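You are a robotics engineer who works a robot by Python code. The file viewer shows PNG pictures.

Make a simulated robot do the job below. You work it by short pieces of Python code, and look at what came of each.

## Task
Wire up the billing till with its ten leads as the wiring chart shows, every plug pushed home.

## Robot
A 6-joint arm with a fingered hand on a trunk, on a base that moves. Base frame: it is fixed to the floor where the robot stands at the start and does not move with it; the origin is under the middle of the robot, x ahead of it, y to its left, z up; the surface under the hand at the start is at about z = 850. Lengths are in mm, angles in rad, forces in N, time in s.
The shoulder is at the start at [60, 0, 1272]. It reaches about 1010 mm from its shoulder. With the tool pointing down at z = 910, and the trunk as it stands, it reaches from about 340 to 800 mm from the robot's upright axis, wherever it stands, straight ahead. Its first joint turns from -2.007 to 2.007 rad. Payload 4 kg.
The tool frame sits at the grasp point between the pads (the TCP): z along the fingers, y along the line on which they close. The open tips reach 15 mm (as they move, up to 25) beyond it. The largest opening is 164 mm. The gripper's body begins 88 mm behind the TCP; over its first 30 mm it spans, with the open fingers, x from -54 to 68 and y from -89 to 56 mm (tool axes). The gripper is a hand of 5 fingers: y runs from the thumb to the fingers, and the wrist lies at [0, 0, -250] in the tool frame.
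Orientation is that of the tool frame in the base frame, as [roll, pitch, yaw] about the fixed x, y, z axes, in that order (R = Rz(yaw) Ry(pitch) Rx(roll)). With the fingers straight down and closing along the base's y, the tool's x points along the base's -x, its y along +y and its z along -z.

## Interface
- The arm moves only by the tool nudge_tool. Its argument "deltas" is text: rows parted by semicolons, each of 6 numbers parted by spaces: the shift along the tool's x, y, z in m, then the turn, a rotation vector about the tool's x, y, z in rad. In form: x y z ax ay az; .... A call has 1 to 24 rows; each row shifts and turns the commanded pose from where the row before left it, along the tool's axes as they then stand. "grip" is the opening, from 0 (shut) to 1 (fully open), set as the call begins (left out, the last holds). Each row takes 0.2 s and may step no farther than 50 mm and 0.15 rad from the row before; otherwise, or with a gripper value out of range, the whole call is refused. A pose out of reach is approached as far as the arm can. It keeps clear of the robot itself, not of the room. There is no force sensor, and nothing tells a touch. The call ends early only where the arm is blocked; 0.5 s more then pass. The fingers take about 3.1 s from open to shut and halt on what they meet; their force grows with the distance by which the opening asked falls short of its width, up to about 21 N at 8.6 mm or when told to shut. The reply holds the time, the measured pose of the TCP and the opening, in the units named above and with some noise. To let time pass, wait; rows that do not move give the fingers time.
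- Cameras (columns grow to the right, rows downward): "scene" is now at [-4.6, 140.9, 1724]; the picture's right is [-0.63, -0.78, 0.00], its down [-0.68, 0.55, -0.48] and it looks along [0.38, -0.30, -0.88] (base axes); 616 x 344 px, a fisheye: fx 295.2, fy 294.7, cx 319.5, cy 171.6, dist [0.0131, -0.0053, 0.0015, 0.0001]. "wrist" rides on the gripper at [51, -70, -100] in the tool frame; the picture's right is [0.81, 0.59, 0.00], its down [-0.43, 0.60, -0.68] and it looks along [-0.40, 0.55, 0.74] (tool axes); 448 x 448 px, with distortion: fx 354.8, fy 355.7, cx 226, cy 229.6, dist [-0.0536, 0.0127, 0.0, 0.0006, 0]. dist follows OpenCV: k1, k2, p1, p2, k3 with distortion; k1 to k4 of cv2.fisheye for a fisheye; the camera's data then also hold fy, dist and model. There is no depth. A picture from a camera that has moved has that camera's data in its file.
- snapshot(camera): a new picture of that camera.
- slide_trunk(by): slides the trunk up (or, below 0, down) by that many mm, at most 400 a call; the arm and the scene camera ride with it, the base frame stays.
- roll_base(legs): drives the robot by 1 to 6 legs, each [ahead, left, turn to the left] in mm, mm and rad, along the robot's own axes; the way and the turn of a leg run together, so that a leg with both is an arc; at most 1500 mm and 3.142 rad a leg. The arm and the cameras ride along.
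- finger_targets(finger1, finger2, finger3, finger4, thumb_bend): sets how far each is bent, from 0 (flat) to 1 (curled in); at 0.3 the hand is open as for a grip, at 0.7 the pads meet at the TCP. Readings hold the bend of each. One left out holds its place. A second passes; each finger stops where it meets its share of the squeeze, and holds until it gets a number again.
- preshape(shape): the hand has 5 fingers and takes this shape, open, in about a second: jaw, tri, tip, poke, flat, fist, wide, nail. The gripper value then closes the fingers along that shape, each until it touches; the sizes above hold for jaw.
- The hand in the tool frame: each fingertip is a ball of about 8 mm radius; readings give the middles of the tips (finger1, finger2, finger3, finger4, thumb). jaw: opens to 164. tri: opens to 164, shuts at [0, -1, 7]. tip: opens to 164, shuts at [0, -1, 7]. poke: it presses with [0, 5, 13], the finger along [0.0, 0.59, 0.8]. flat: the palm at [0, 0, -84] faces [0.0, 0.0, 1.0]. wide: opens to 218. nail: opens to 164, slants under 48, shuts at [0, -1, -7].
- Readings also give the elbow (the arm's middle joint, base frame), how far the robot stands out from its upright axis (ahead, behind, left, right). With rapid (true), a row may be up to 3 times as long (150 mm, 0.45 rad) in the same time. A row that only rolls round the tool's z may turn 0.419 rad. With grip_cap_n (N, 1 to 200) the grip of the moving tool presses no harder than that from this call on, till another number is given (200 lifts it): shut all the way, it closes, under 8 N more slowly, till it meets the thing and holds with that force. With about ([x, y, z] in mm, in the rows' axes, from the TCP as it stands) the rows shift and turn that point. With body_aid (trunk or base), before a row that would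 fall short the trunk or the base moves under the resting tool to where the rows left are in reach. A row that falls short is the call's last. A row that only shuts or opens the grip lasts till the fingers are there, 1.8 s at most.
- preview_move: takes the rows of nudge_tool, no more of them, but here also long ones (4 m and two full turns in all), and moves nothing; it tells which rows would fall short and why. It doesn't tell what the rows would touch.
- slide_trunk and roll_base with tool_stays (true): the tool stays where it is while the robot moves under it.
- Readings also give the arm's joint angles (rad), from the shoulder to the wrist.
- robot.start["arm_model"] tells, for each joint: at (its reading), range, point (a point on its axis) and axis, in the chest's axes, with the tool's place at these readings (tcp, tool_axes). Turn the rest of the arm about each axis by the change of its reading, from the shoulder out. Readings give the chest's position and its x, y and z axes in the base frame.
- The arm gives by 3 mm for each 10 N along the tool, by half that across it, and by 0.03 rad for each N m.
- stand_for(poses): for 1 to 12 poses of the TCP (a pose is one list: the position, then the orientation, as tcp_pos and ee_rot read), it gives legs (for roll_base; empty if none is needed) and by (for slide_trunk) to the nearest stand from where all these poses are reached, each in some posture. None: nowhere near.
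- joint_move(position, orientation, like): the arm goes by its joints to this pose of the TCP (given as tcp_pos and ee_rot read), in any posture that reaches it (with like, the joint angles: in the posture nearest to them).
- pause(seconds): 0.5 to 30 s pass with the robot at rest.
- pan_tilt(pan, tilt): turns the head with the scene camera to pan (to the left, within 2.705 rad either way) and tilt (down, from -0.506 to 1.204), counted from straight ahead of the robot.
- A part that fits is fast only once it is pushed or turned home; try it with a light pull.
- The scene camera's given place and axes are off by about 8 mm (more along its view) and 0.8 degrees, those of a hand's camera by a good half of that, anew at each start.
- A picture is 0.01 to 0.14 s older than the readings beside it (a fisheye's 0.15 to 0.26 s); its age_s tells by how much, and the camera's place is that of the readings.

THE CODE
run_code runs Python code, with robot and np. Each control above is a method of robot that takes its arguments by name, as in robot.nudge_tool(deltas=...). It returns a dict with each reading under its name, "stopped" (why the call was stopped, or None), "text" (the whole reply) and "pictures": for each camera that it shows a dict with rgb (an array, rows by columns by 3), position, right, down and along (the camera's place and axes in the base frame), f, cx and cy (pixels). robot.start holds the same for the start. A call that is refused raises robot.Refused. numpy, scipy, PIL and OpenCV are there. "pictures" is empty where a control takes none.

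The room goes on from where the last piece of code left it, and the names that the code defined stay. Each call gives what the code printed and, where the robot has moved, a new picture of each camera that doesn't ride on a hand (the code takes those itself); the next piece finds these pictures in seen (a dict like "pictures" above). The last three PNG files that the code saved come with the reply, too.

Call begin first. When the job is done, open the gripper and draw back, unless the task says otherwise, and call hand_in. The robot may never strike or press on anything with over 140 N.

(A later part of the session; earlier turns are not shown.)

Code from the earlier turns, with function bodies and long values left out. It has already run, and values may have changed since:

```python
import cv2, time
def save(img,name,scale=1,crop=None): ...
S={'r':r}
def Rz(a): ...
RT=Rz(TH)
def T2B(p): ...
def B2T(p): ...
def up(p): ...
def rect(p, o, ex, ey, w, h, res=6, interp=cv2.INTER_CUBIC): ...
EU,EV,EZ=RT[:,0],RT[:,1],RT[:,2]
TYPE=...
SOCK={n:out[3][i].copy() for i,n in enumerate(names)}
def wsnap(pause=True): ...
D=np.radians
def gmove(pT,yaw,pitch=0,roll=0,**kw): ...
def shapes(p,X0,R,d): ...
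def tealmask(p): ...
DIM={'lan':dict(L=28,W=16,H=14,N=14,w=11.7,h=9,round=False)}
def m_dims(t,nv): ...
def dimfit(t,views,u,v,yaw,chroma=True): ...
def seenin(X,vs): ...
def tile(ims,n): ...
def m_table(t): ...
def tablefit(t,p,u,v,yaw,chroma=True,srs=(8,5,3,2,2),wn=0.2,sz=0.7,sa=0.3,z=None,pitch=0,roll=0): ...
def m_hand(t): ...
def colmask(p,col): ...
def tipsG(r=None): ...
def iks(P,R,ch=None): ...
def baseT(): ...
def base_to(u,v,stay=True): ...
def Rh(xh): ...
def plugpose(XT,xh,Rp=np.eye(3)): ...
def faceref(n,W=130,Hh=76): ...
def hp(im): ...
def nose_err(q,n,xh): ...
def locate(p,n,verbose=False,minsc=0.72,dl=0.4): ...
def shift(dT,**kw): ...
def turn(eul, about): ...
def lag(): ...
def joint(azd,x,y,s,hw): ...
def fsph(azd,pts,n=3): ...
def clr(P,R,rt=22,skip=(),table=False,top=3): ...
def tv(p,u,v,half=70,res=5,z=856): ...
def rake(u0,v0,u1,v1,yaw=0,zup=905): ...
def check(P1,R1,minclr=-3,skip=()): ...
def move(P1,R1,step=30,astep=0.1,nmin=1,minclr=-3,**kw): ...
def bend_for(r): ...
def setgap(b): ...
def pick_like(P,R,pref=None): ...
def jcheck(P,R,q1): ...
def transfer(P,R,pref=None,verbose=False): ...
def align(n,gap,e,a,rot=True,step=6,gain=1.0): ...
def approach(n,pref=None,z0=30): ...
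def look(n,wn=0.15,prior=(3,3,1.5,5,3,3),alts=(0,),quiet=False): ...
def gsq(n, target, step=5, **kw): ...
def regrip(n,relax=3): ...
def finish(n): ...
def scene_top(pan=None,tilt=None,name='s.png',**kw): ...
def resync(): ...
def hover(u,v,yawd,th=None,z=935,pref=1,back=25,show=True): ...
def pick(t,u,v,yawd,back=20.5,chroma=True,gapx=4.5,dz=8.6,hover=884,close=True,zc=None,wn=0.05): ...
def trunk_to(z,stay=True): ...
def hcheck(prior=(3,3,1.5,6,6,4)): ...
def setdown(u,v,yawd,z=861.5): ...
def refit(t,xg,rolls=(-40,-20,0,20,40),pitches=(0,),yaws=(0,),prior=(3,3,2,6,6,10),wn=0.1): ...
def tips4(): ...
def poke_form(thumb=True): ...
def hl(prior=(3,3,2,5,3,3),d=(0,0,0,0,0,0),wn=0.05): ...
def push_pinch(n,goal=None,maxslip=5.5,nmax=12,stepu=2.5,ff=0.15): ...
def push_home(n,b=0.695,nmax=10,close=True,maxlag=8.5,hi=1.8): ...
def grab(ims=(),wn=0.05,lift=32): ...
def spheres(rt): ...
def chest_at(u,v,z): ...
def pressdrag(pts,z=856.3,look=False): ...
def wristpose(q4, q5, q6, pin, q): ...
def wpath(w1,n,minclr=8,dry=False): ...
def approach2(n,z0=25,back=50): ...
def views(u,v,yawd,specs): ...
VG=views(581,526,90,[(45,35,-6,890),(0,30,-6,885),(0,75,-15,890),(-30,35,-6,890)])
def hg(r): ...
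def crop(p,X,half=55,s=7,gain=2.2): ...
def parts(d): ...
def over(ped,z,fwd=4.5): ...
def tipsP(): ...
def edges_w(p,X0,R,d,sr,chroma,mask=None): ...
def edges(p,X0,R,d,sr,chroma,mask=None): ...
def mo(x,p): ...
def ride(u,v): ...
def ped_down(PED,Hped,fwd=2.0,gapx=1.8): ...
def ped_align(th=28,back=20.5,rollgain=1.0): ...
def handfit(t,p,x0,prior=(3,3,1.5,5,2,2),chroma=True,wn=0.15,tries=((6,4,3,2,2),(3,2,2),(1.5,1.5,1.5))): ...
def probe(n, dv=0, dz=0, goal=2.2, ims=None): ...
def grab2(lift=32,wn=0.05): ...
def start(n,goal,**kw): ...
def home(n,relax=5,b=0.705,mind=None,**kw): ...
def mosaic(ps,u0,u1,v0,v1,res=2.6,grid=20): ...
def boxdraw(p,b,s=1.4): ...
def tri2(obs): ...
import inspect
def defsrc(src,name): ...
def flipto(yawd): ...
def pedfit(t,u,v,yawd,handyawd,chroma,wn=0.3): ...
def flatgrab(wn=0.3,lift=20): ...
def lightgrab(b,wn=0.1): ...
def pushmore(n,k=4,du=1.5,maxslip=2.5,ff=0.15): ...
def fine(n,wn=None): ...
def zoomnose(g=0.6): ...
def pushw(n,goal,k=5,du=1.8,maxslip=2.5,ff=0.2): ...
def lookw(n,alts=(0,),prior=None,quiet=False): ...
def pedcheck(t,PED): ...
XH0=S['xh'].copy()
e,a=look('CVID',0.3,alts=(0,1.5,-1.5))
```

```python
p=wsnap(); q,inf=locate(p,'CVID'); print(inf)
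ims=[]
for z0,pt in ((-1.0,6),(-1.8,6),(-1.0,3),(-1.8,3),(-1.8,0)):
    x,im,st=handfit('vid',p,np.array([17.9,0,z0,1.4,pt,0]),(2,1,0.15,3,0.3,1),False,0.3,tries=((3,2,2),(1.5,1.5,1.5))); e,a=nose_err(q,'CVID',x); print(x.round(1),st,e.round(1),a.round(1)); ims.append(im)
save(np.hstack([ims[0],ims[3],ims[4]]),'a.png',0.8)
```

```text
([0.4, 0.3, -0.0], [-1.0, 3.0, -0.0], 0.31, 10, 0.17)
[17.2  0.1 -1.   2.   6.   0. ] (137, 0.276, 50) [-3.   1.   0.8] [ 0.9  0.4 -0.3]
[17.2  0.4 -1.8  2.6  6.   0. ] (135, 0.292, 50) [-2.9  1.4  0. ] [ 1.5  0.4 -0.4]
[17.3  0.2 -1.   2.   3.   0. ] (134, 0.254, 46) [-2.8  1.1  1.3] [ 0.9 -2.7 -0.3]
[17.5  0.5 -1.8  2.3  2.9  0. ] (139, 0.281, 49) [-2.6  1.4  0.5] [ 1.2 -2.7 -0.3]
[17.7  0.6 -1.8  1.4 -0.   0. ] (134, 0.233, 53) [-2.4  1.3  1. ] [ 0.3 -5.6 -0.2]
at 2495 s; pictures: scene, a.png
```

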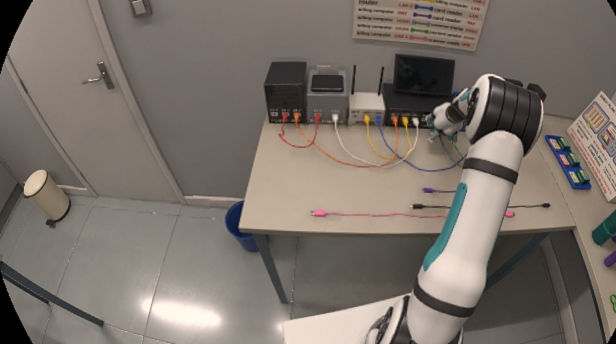

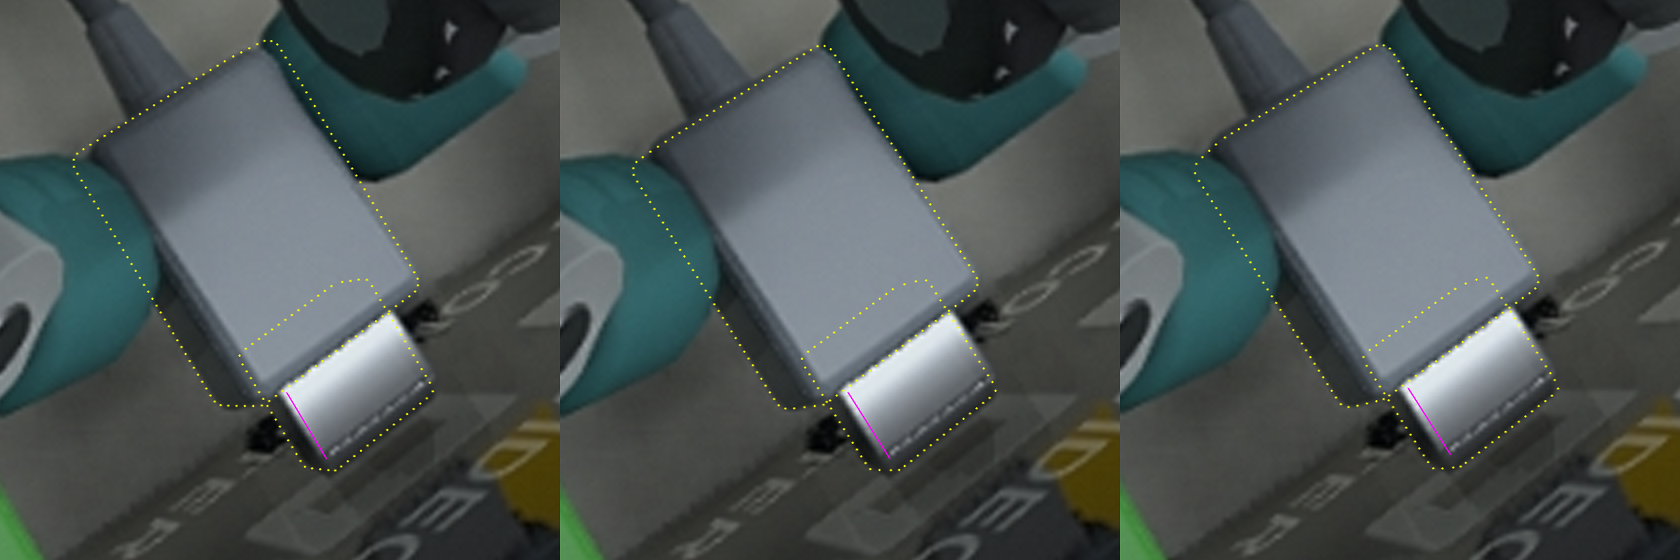

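```python
def lookf(n,wn=0.3):   # fit with grip height and pitch frozen
    p=wsnap(); q,inf=locate(p,n); best=None
    for dx in (0,-1.2):
        o=handfit(TYPE[n],p,XH0+[dx,0,0,0,0,0],(2,1,0.15,3,0.3,1),S['chroma'],wn,tries=((3,2,2),(1.5,1.5,1.5)))
        if best is None or o[2][2]>best[2][2]: best=o
    S['xh'],S['im'],S['st']=best; S['p'],S['q'],S['inf']=p,q,inf; e,a=nose_err(q,n,S['xh']); S['e'],S['a']=e,a
    print('hand',S['xh'].round(1),S['st'][1:],'loc',inf and (inf[0],inf[3]),'NOSE',e.round(1),a.round(1),'lag',lag()[0],'tips',tipsG().mean(0).round(1)); return e,a
XH0=np.array([17.5,0.3,-1.6,1.8,3,0])
shift([1.2,-1.4,-0.6],step=2,minclr=-8); e,a=lookf('CVID')
shift([0.3,-0.3-e[1],0.1-e[2]],step=2,minclr=-8); e,a=lookf('CVID')
shift([2.2-e[0],0.6*(-0.3-e[1]),0.6*(0.1-e[2])],step=1.5,minclr=-8); e,a=lookf('CVID',0.001)
save(np.hstack([zoomnose(),cv2.resize(S['im'],(800,800))]),'a.png',0.8)
```

```text
hand [17.5  0.4 -1.6  1.7  3.   0. ] (0.253, 51) loc ([0.4, 1.1, -0.6], 9) NOSE [-1.1 -0.5  0.1] [ 0.6 -2.7 -0.3] lag [-1.  -0.9  0.7] tips [-3.3 -0.3 -0.8]
hand [17.5  0.4 -1.6  1.5  3.   0. ] (0.291, 51) loc ([0.5, 1.1, -0.7], 9) NOSE [-1.  -0.5  0.2] [ 0.5 -2.8 -0.2] lag [-0.8 -0.8  0.6] tips [-3.3 -0.3 -0.8]
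hand [16.5  0.3 -1.6  2.1  3.   0. ] (0.233, 50) loc ([1.1, 1.5, -0.1], 9) NOSE [0.6 0.4 0.5] [ 1.  -2.6 -0.3] lag [-0.2 -1.6  0.1] tips [-3.3 -0.3 -0.8]
at 2498 s; pictures: scene, a.png
```

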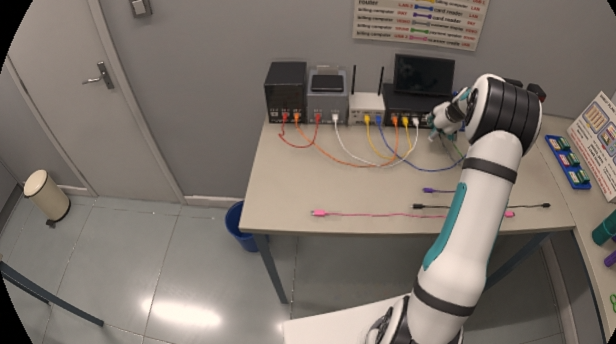

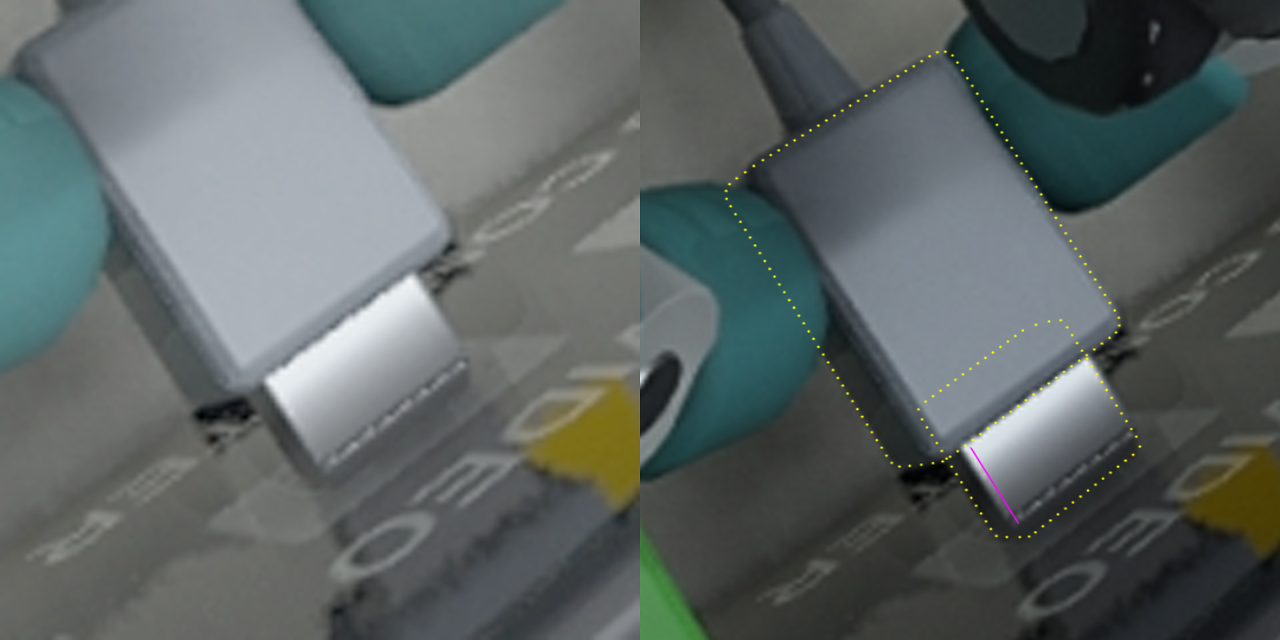

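```python
XH0[0]=17.0; ims=[]
for d in ([0.3,-1.0,0],[0.5,-0.5,-0.8]):
    shift(d,step=1.5,minclr=-8); e,a=lookf('CVID',0.001); ims.append(zoomnose())
    if e[0]>1.2: break
save(np.hstack(ims),'a.png',0.8)
```

```text
hand [15.9  0.3 -1.6  1.8  3.   0. ] (0.236, 52) loc ([1.3, 1.4, 0.1], 8) NOSE [0.6 0.3 0.5] [ 0.7 -2.7 -0.3] lag [-0.4 -2.5  0. ] tips [-3.3 -0.3 -0.8]
hand [15.5  0.9 -1.6  1.5  3.   0. ] (0.251, 50) loc ([0.4, 1.1, -0.9], 9) NOSE [0.6 0.1 0.2] [ 0.4 -2.7 -0.4] lag [-0.3 -2.3 -0.4] tips [-3.7  1.5 -1.2]
at 2500 s; pictures: scene, a.png
```

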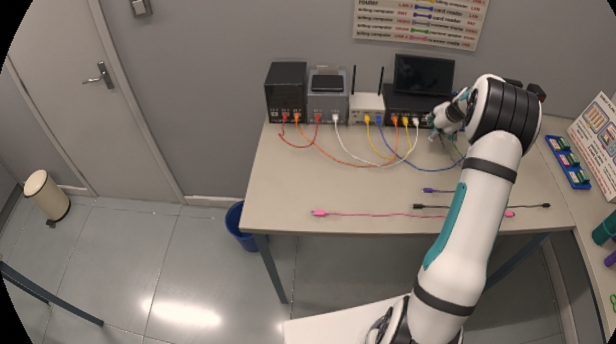

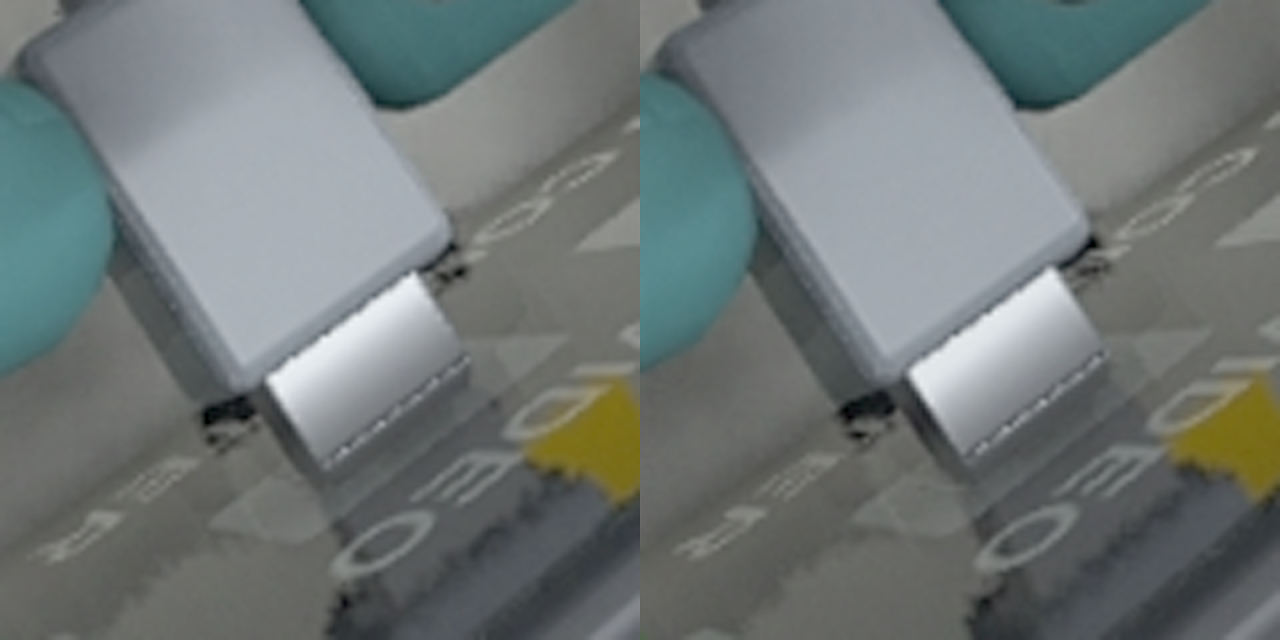

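```python
def probe2(n,y,z,goal=2.0,back=3.2):
    global XH0
    shift([-back,0,0],step=2,minclr=-8); XH0[0]=S['xh'][0]+1.2; e,a=lookf(n); XH0[0]=S['xh'][0]
    for i in range(3):
        if abs(e[1]-y)<0.3 and abs(e[2]-z)<0.3 and abs(e[0]+0.7)<0.6: break
        shift([-0.7-e[0],(y-e[1])*0.8,(z-e[2])*0.8],step=2,minclr=-8); e,a=lookf(n)
    shift([goal-e[0],0.5*(y-e[1]),0.5*(z-e[2])],step=1.5,minclr=-8); e,a=lookf(n,0.001)
    save(np.hstack([zoomnose(),cv2.resize(S['im'],(800,800))]),'a.png',0.8)
probe2('CVID',0.2,-1.1,back=4)
```

```text
hand [16.6  0.8 -1.6  1.7  3.   0. ] (0.23, 48) loc ([1.0, 1.0, 0.2], 9) NOSE [-1.5 -0.8 -0.9] [ 0.6 -2.7 -0.3] lag [-1.2 -1.5  0.8] tips [-2.9  1.5 -1.4]
hand [16.6  0.8 -1.6  1.7  3.  -0. ] (0.233, 48) loc ([0.3, 1.9, 1.0], 10) NOSE [-1.5  0.  -1.1] [ 0.6 -2.6 -0.3] lag [-0.3 -1.5  0.8] tips [-2.9  1.5 -1.4]
hand [16.6  0.7 -1.6  1.4  3.   0. ] (0.232, 48) loc ([0.8, 0.8, -0.2], 10) NOSE [ 0.   0.5 -0.9] [ 0.3 -2.6 -0.3] lag [-1.  -1.9  0.6] tips [-2.9  1.5 -1.4]
hand [16.6  0.7 -1.6  1.4  3.   0. ] (0.249, 48) loc ([0.0, 1.8, -0.2], 10) NOSE [-0.8 -0.3 -0.8] [ 0.3 -2.7 -0.2] lag [-0.9 -1.4  0.3] tips [-2.9  1.5 -1.4]
hand [16.2  0.5 -1.6  0.9  3.  -0. ] (0.242, 53) loc ([0.8, 1.4, -0.8], 9) NOSE [ 0.5  0.2 -1. ] [-0.2 -2.7 -0.2] lag [ 0.2 -1.8  0.4] tips [-2.9  1.5 -1.4]
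at 2506 s; pictures: scene, a.png
```

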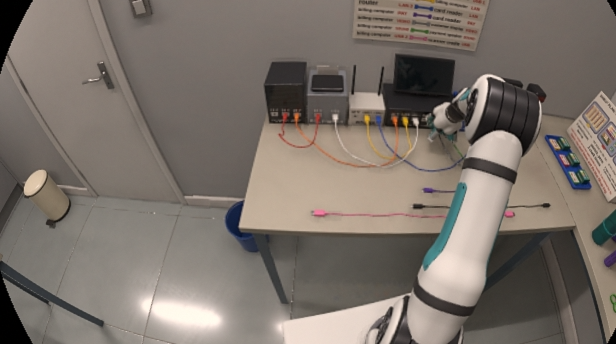

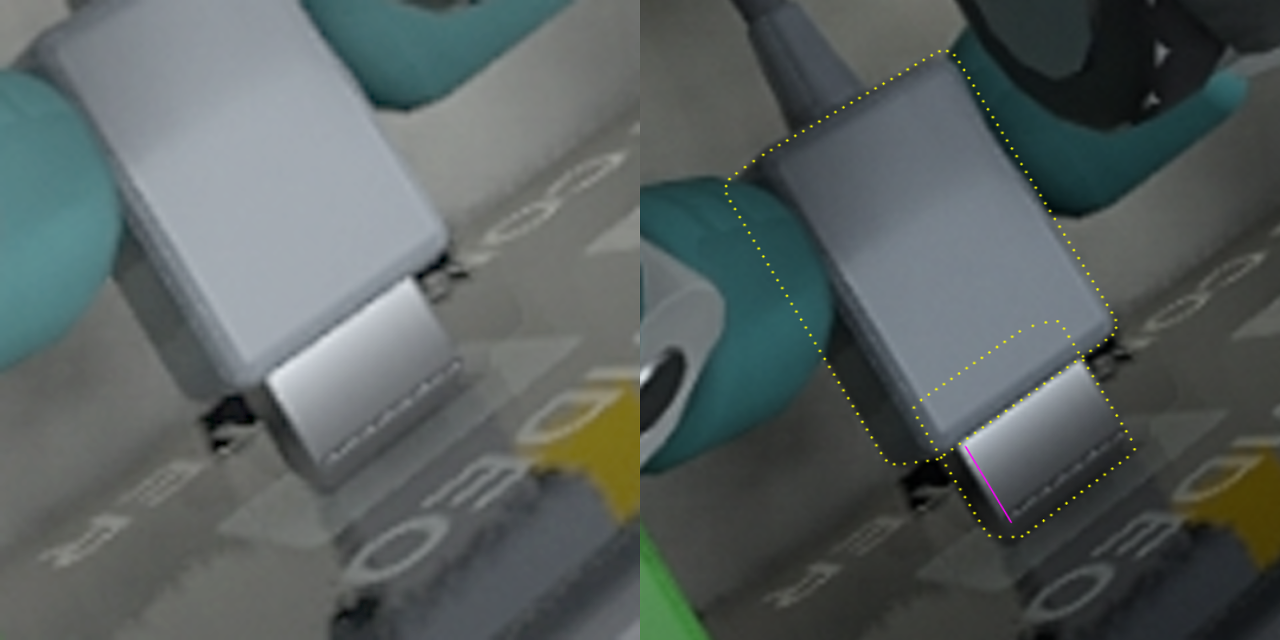

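```python
shift([-6,0,0],step=2,minclr=-8)
print(tipsG().round(1).tolist(),S['r']['bend'])
p=wsnap(); S['p']=p; ims=[]
for rl in (-12,-6,0,6,12):
    x,im,st=handfit('vid',p,np.array([16.6,0.7,-1.6,1.4,3,rl]),(2,2,1.5,3,3,1),False,0.3,tries=((3,2,2),(1.5,1.5,1.5))); print(x.round(1),st); ims.append(im)
save(np.hstack([ims[0],ims[1],ims[3]]),'a.png',0.8); save(up(p),'b.png',2)
```

```text
[[-1.7, -15.4, -1.3], [-2.2, 16.9, -2.2]] [0.66, 0.76, 0.76, 0.65, 1.0]
[ 17.    0.1  -1.3   1.2   0.2 -12. ] (135, 0.254, 54)
[17.   0.1 -1.   0.9  0.7 -6. ] (119, 0.224, 54)
[17.   0.1 -1.3  1.2  1.3 -0. ] (110, 0.196, 54)
[17.   0.1 -1.6  1.7  1.6  6. ] (116, 0.228, 51)
[17.2  0.1 -1.9  2.4  0.1 12. ] (141, 0.266, 60)
at 2508 s; pictures: scene, a.png, b.png
```

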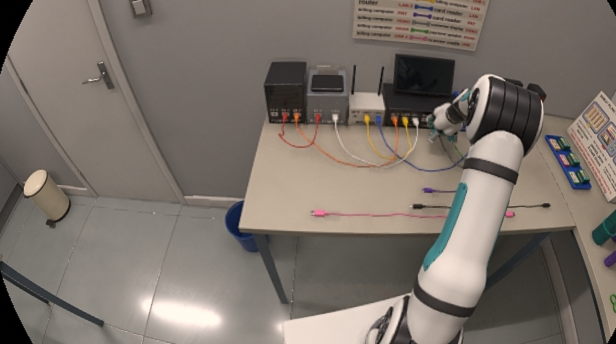

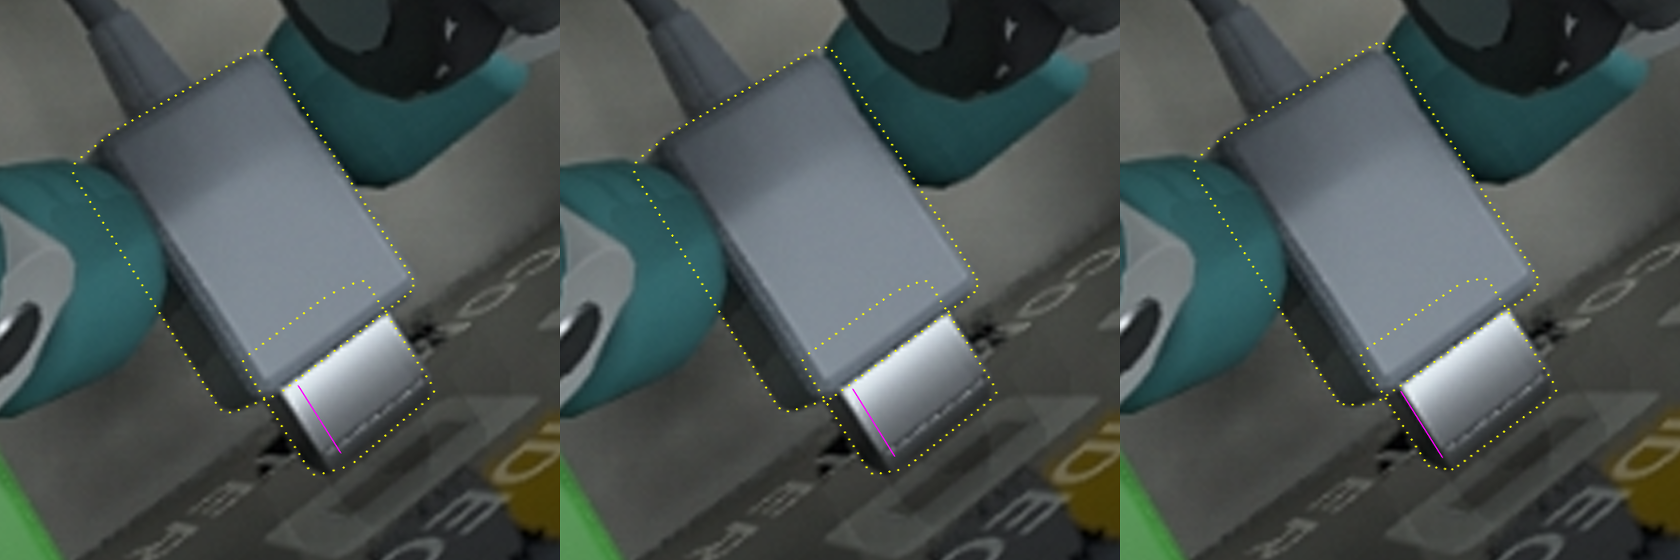

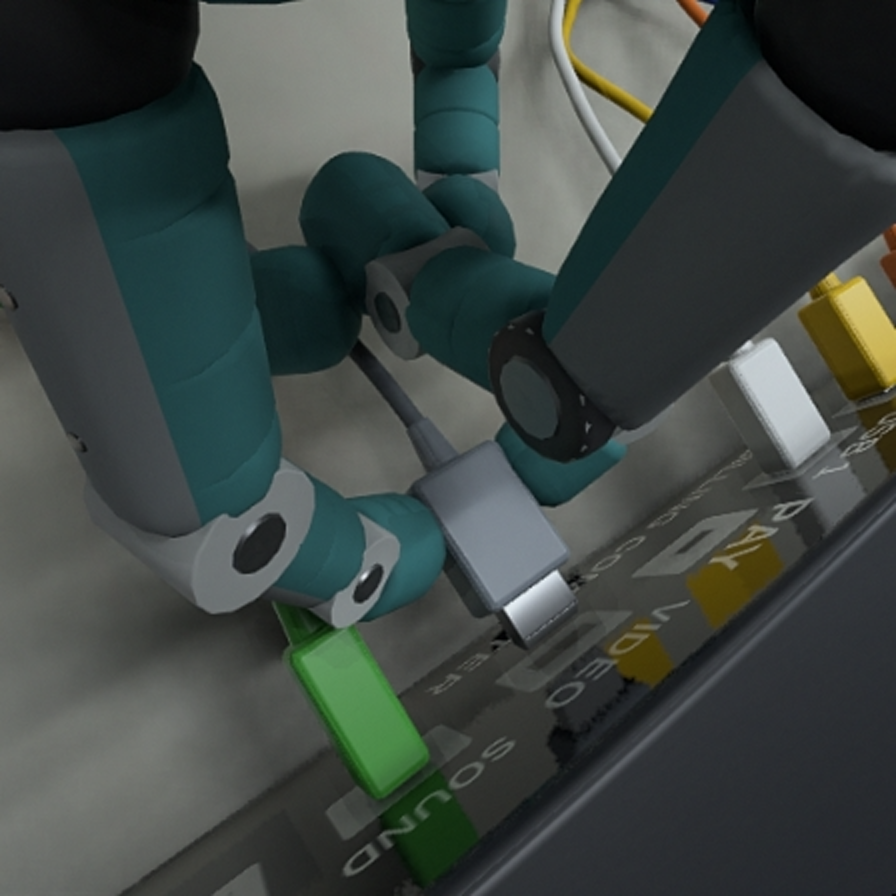

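```python
shift([-4,0,0],step=2,minclr=-8)
p=wsnap(); q,inf=locate(p,'CVID'); print(inf)
def facerect(q,n,w=34,h=24,res=24):
    im=rect(q,T2B(SOCK[n]),-EV,np.array([0,0,-1.]),w,h,res).astype(float); im=np.clip((im-im.mean())*3+128,0,255).astype(np.uint8).copy()
    d=DIM[TYPE[n]]; cv2.rectangle(im,(int((w/2-d['w']/2)*res),int((h/2-d['h']/2)*res)),(int((w/2+d['w']/2)*res),int((h/2+d['h']/2)*res)),(255,255,0),1); return im
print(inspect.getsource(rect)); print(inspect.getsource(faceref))
save(np.hstack([facerect(q,'CVID'),facerect(q,'CPAY')]),'a.png')
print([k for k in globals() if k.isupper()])
```

```text
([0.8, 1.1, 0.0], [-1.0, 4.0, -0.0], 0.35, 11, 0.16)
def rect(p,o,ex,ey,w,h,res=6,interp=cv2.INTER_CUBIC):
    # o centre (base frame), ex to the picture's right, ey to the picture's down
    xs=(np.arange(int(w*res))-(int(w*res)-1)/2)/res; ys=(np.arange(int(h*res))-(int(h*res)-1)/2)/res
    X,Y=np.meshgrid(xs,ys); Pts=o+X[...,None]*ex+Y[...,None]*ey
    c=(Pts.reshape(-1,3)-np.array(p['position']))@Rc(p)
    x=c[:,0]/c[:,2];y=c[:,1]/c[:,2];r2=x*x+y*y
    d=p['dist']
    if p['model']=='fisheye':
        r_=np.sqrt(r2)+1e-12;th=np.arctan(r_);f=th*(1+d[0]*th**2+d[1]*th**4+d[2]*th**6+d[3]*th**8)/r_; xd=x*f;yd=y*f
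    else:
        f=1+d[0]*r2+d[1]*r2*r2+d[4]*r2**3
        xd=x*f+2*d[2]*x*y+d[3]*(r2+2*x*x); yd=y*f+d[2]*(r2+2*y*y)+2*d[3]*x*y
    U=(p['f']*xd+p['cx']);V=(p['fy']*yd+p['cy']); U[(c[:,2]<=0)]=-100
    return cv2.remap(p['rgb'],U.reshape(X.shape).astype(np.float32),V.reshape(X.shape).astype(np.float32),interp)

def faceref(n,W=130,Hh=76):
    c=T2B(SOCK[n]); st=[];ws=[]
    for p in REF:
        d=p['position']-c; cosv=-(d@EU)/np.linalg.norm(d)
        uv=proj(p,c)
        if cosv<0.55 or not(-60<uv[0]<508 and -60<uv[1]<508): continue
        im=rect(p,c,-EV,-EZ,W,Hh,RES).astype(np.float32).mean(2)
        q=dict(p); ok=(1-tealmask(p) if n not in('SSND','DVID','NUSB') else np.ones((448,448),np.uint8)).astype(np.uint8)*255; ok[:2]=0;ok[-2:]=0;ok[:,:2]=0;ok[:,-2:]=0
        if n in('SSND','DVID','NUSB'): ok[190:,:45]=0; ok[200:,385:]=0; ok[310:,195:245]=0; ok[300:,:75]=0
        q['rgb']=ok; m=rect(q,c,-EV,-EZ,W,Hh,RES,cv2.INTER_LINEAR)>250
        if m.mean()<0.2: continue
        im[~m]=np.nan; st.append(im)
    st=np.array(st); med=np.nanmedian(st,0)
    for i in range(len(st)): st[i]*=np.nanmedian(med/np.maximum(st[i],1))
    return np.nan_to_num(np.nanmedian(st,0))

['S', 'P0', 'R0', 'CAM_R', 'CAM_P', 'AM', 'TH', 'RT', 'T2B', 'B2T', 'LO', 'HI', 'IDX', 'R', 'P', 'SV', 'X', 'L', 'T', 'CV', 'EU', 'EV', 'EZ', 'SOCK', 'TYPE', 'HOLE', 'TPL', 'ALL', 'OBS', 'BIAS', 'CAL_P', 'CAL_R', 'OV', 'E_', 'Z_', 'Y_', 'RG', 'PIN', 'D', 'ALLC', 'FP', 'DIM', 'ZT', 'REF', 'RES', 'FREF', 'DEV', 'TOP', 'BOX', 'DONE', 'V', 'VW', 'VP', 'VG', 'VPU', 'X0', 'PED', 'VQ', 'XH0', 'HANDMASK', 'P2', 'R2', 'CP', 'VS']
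at 2509 s; pictures: scene, a.png
```

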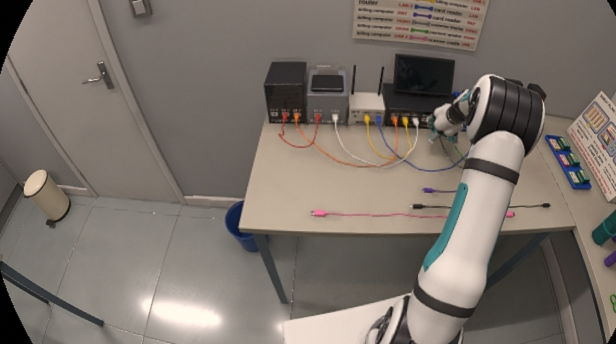

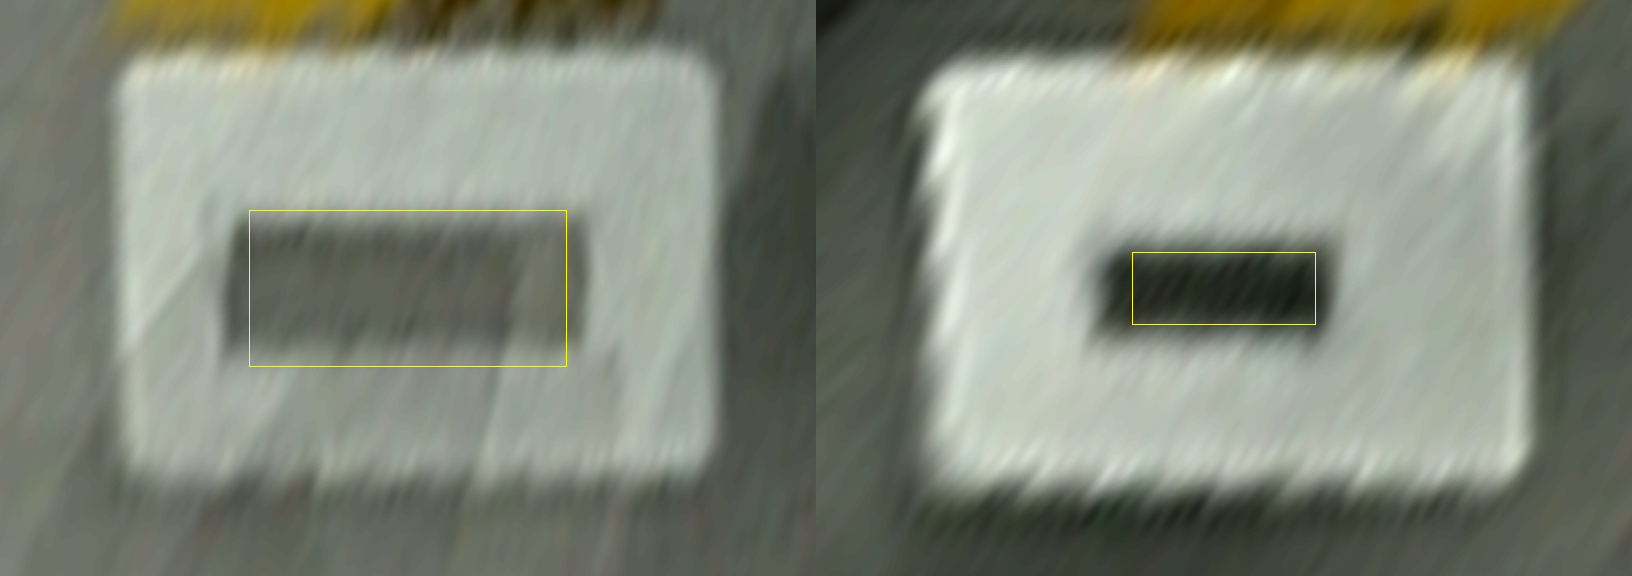

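```python
import matplotlib
```

```text
Traceback (most recent call last):
  File "code325", line 1, in <module>
    import matplotlib
ModuleNotFoundError: No module named 'matplotlib'
at 2509 s; pictures: none, as the robot has not moved
```

```python
print(type(VG),len(VG))
for p_ in VG:
    try: print(B2T(p_['position']).round(0), B2T(p_['along']).round(2))
    except Exception as ex: print(type(p_),ex); break
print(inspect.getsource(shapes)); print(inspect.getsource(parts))
```

```text
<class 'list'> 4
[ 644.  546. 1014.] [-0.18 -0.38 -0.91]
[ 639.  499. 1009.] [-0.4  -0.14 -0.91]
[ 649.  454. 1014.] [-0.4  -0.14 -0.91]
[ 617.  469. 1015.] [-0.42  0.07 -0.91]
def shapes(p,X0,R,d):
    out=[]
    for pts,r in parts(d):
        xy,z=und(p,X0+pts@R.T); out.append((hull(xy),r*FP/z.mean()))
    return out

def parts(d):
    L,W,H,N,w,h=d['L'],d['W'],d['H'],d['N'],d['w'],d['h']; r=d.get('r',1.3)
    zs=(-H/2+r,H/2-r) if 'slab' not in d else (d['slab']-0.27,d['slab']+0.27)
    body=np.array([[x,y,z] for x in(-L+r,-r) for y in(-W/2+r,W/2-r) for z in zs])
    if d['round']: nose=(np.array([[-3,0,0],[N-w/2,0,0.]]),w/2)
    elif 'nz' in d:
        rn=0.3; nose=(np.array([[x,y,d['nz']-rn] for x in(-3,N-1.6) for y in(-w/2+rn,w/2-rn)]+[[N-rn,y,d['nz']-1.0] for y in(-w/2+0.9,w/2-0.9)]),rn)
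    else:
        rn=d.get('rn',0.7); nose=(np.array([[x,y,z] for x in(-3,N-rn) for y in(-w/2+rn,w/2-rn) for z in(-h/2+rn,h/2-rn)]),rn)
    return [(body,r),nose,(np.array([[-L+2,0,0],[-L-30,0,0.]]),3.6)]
at 2509 s; pictures: none, as the robot has not moved
```

```python
def profile(p,X0,Rp,z,x0,x1,y0=-20,y1=15,res=20):
    im=rect(p,X0+Rp@np.array([(x0+x1)/2,(y0+y1)/2,z]),Rp[:,1],Rp[:,0],y1-y0,x1-x0,res).astype(float).mean(2).mean(0)
    c=Rp.T@(p['position']-X0); return np.linspace(y0,y1,len(im)),im,c
def plotp(curves,W=1400,Hh=700):
    im=np.full((Hh,W,3),255,np.uint8); cols=[(255,0,0),(0,150,0),(0,0,255),(200,0,200),(0,0,0),(0,170,170)]
    y0,y1=curves[0][0][[0,-1]]
    for y in range(int(y0),int(y1)+1):
        x=int((y-y0)/(y1-y0)*W); cv2.line(im,(x,0),(x,Hh),(220,220,220),1); cv2.putText(im,str(y),(x-8,12),0,0.4,(0,0,0),1)
    for (y,v,*_),c in zip(curves,cols): cv2.polylines(im,[np.c_[(y-y0)/(y1-y0)*W,Hh-v/ max(v.max(),1)*(Hh-40)].astype(np.int32)],False,c,1,cv2.LINE_AA)
    return im
cur=[]; nos=[]
for p_ in VG[:3]:
    x,im,st=tablefit('vid',p_,581,526,89,False,(8,5,3,2,2),wn=0.3); X0,Rp=T2B(x[:3]),RT@Rz(D(x[3]))
    cur.append(profile(p_,X0,Rp,5.2,-12,-3)); nos.append(profile(p_,X0,Rp,2.2,1.5,5)); c=cur[-1][2]; print(x.round(1),st,c.round(0),'phi %.1f'%np.degrees(np.arctan2(-c[1],c[2])))
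p=wsnap(); x,im,st=handfit('vid',p,np.array([17,0.1,-1.3,1.2,2,0]),(2,2,1.5,3,3,1),False,0.3,tries=((3,2,2),(1.5,1.5,1.5))); print(x.round(1),st)
X0,Rp,_=m_hand('vid')(x,p); cur.append(profile(p,X0,Rp,5.2,-10,-3)); nos.append(profile(p,X0,Rp,2.2,1.5,5)); c=cur[-1][2]; print(c.round(0),'phi %.1f'%np.degrees(np.arctan2(-c[1],c[2])))
save(np.vstack([plotp(cur,1400,450),plotp(nos,1400,450)]),'a.png')
```

```text
[581.2 526.9 855.9  88.8  -0.    0. ] (140, 0.211) [ 20. -63. 158.] phi 21.7
[581.1 525.7 855.9  88.9  -0.    0. ] (166, 0.221) [-26. -58. 153.] phi 20.9
[581.1 526.1 855.9  88.9   0.1   0. ] (172, 0.235) [-71. -69. 158.] phi 23.7
[17.   0.1 -1.2  1.   1.2 -0. ] (124, 0.186, 55)
[-19. -53. 126.] phi 22.7
at 2510 s; pictures: scene, a.png
```

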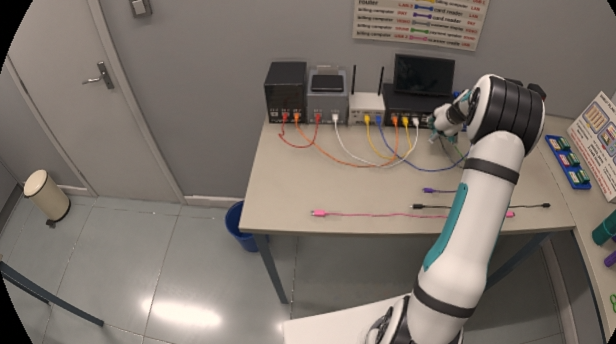

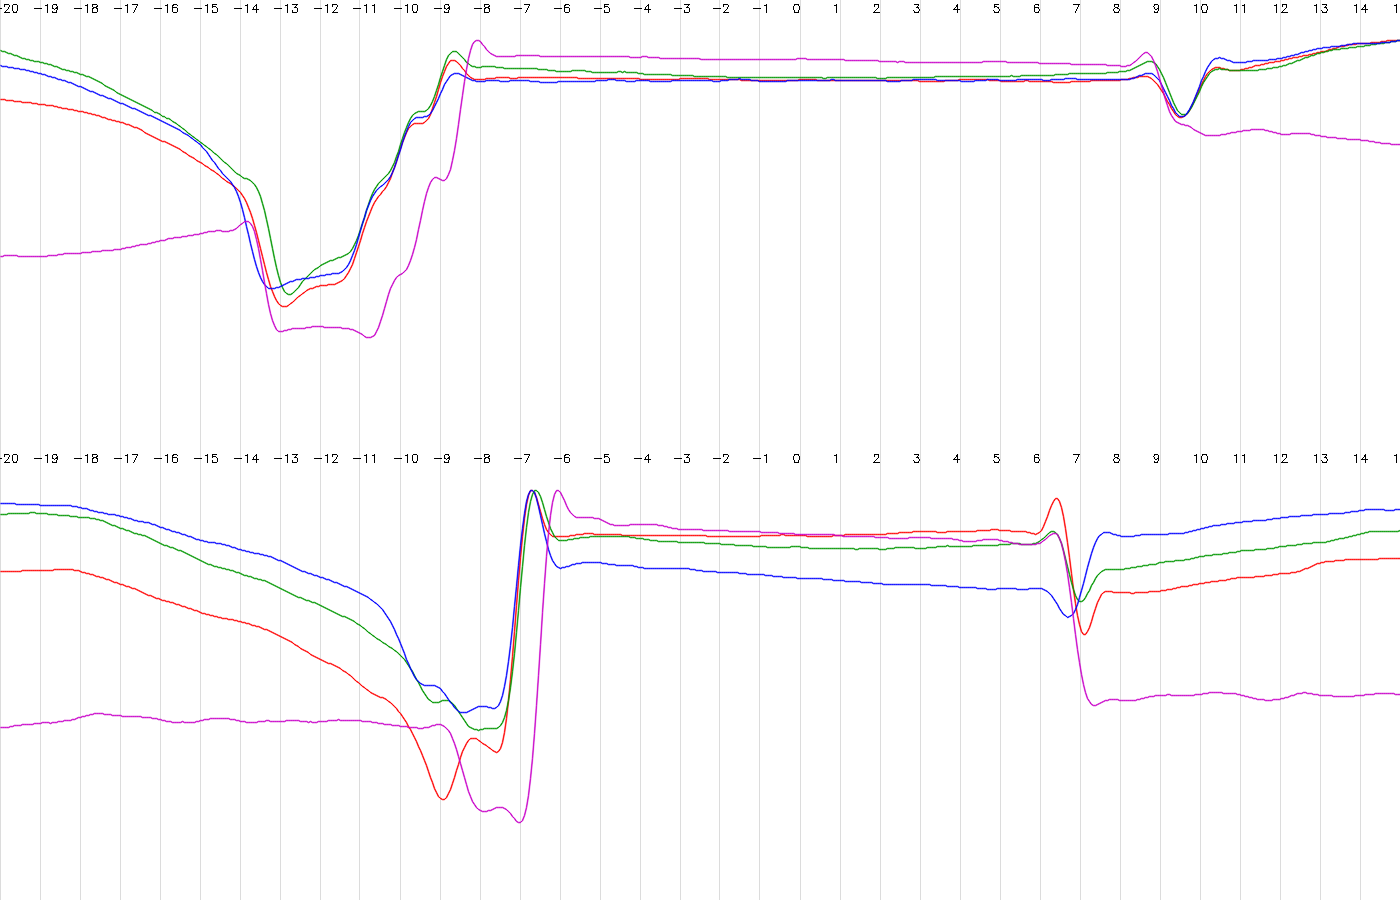

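```python
def lprofile(p,X0,Rp,z,y0,y1,x0=-31,x1=12,res=20):
    im=rect(p,X0+Rp@np.array([(x0+x1)/2,(y0+y1)/2,z]),Rp[:,0],Rp[:,1],x1-x0,y1-y0,res).astype(float).mean(2).mean(0)
    return np.linspace(x0,x1,len(im)),im
cur=[]; c2=[]; TF=[]
for p_ in VG[:3]:
    x_,im,st=tablefit('vid',p_,581,526,89,False,(8,5,3,2,2),wn=0.3); X1,R1=T2B(x_[:3]),RT@Rz(D(x_[3])); TF.append((p_,X1,R1))
    cur.append(lprofile(p_,X1,R1,5.2,3.5,7)); c2.append(profile(p_,X1,R1,5.2,-25,-21))
cur.append(lprofile(p,X0,Rp,5.2,3.5,7)); c2.append(profile(p,X0,Rp,5.2,-25,-21))
save(np.vstack([plotp(cur,1400,450),plotp(c2,1400,450)]),'a.png')
```

```text
at 2510 s; pictures: a.png
```

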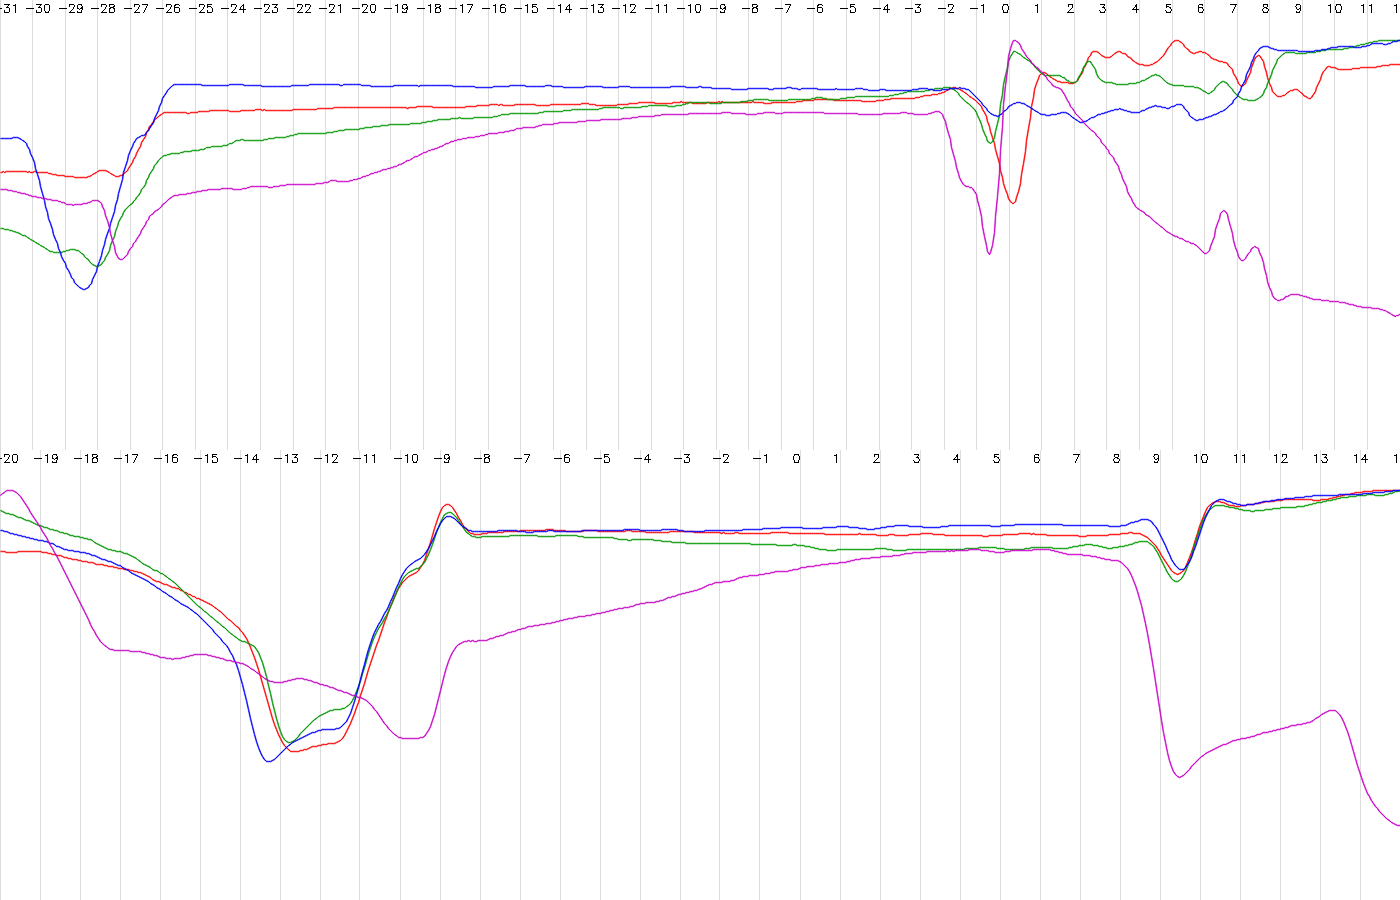

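```python
S['xh']=np.array([17,0.1,-2,1.0,1.2,0])
shift([-30,0,25],step=10,minclr=-8)
trunk_to(1170); resync()
gmove([680,10,925],D(15),step=15); gmove([630,45,925],D(40),step=15); gmove([560,55,915],D(70),step=15); gmove([548,45,895],D(83),step=12)
p=wsnap(); S['p']=p; x,im,st=tablefit('pay',p,518,67,83,True,(8,5,3,2,2),wn=0.1); print(x.round(1),st)
save(np.hstack([cv2.resize(up(p),(700,700),interpolation=cv2.INTER_CUBIC),im]),'a.png',0.8)
```

```text
[515.8  69.7 855.2  87.1   0.   -0. ] (50, 0.144)
at 2520 s; pictures: scene, a.png
```

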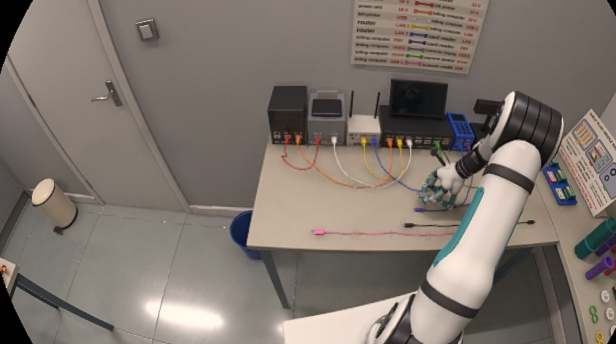

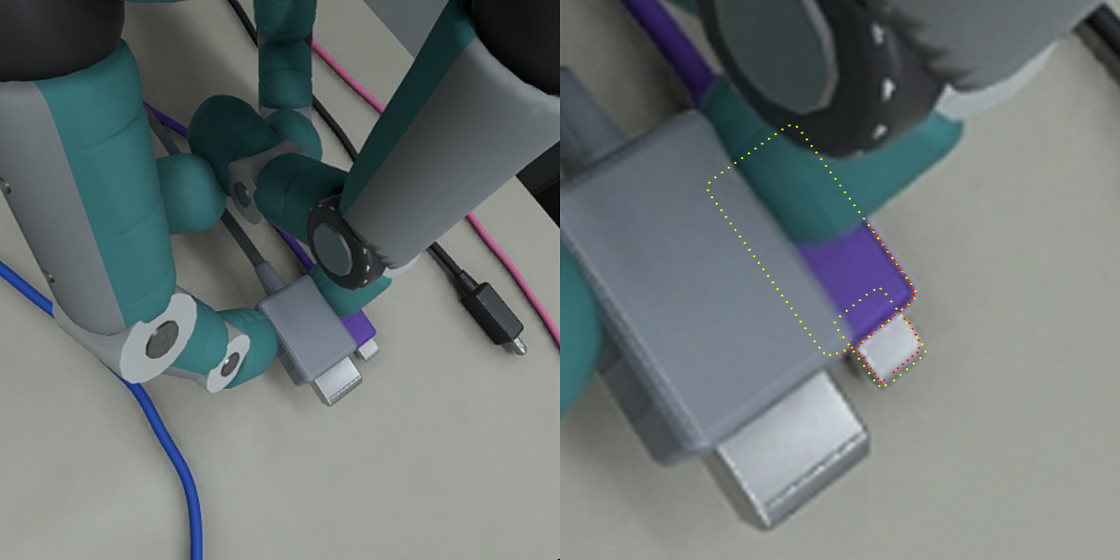

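```python
gmove([532,5,895],D(83),step=10)
p=wsnap(); S['p']=p; x,im,st=tablefit('pay',p,516,69,85,True,(8,5,3,2,2),wn=0.1); print(x.round(1),st); PED=x.copy()
save(np.hstack([cv2.resize(up(p),(700,700),interpolation=cv2.INTER_CUBIC),im]),'a.png',0.8)
if st[0]>85:
    gmove([514,30,888],D(83),step=8); gmove([514,50,885],D(83),step=6)
    ped_down(PED,9.2,fwd=1.0,press=1.5,gapx=1.5)
```

```text
[515.9  69.3 855.   86.2  -0.    0. ] (124, 0.138)
hand [17.2  0.1 -1.6  1.2  1.4 -0. ] (0.201, 62) [[-1.7, -15.4, -1.3], [-2.2, 16.9, -2.2]] tips over centre -0.6 gap 32.3 z 879.5
err [1.4 0.5 0.8]
refit [18.1 -0.   0.7  0.2  1.9 -0. ] (187, 0.239, 88) [[1.1, -21.5, 0.5], [0.5, 22.0, -0.2]]
[[-17.1, -21.4, -0.7], [-17.5, 22.1, -1.4]]
on [516.9  69.9 863.8  85.1   2.    0.1] expected z 864.7
at 2527 s; pictures: scene, a.png, b.png
```

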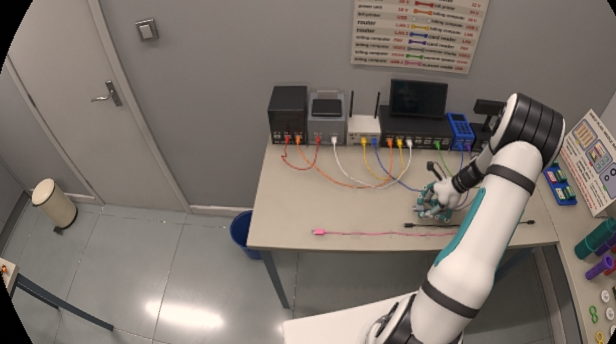

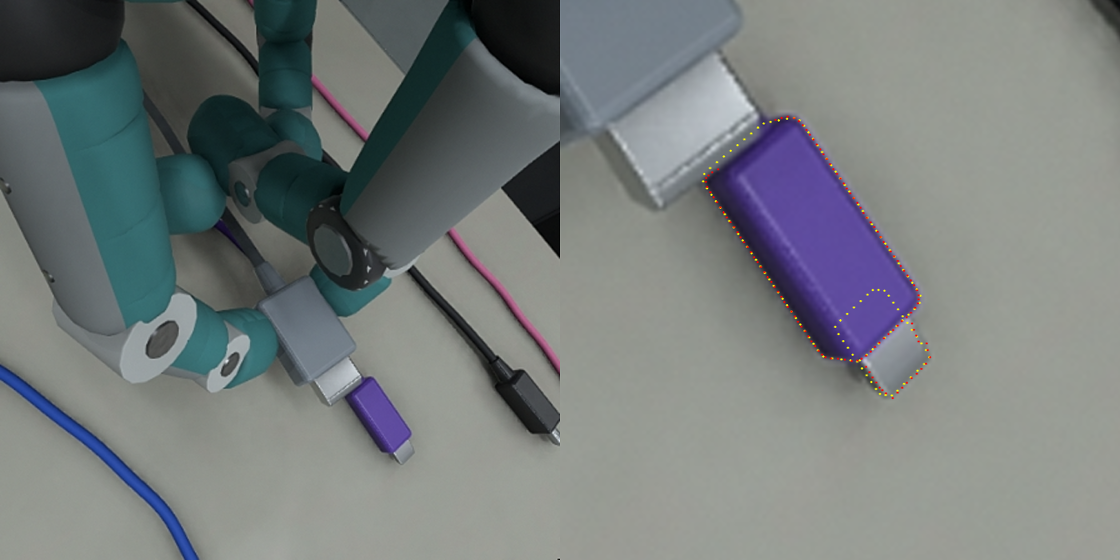

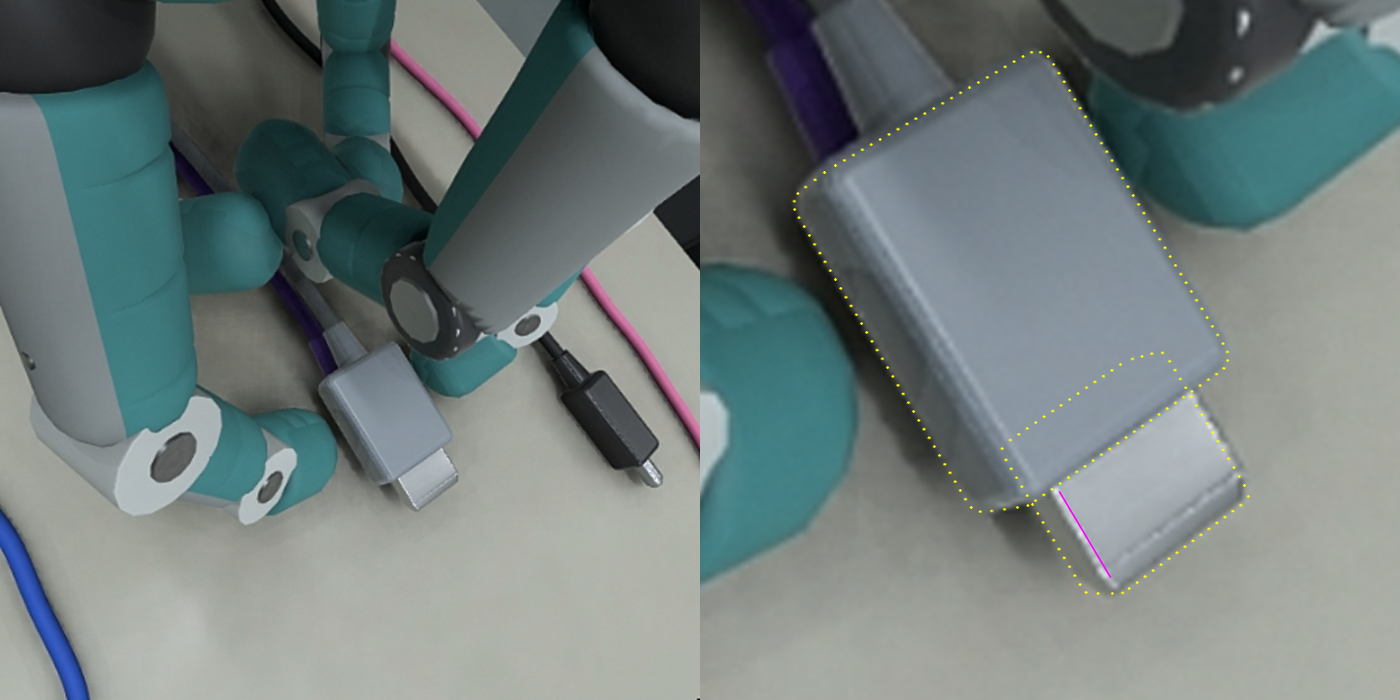

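```python
S['on'][4:]=0; S['on'][2]+=0.6; ped_align(29,21.5,0); S['xh'][5]=0; im=hl(wn=.3); print(tipsP())
PP=S['p']; XP=S['xh'].copy()
def cmpprof(items):
    cur=[];nos=[];lo=[]
    for p_,X1,R1 in items:
        cur.append(profile(p_,X1,R1,5.2,-10,-3)); nos.append(profile(p_,X1,R1,2.2,1.5,5)); lo.append(lprofile(p_,X1,R1,5.2,2,6)); c=cur[-1][2]; print('phi %.1f'%np.degrees(np.arctan2(-c[1],c[2])),end=' ')
    save(np.vstack([plotp(cur,1400,330),plotp(nos,1400,330),plotp(lo,1400,330)]),'a.png')
cmpprof([TF[1],(PP,)+m_hand('vid')(XP,PP)[:2],(p_ if False else TF[0][0],TF[0][1],TF[0][2])])
```

```text
refit [21.6 -0.3  0.7  0.4  1.5  0. ] (192, 0.269, 82) [[1.1, -21.5, 0.5], [0.5, 22.0, -0.2]]
[[-20.6, -21.1, -0.7], [-21.0, 22.4, -1.4]]
on [516.5  70.5 864.3  85.3   1.5   0.1]
hand [21.5 -0.3  0.7  0.5  1.8  0. ] (0.254, 82) [[1.1, -21.5, 0.5], [0.5, 22.0, -0.2]] tips over centre -1.2 gap 43.5 z 863.6
[[-20.6, -21.0, -0.8], [-20.9, 22.5, -1.5]]
phi 20.9 phi 23.0 phi 21.7
at 2529 s; pictures: scene, b.png, a.png
```

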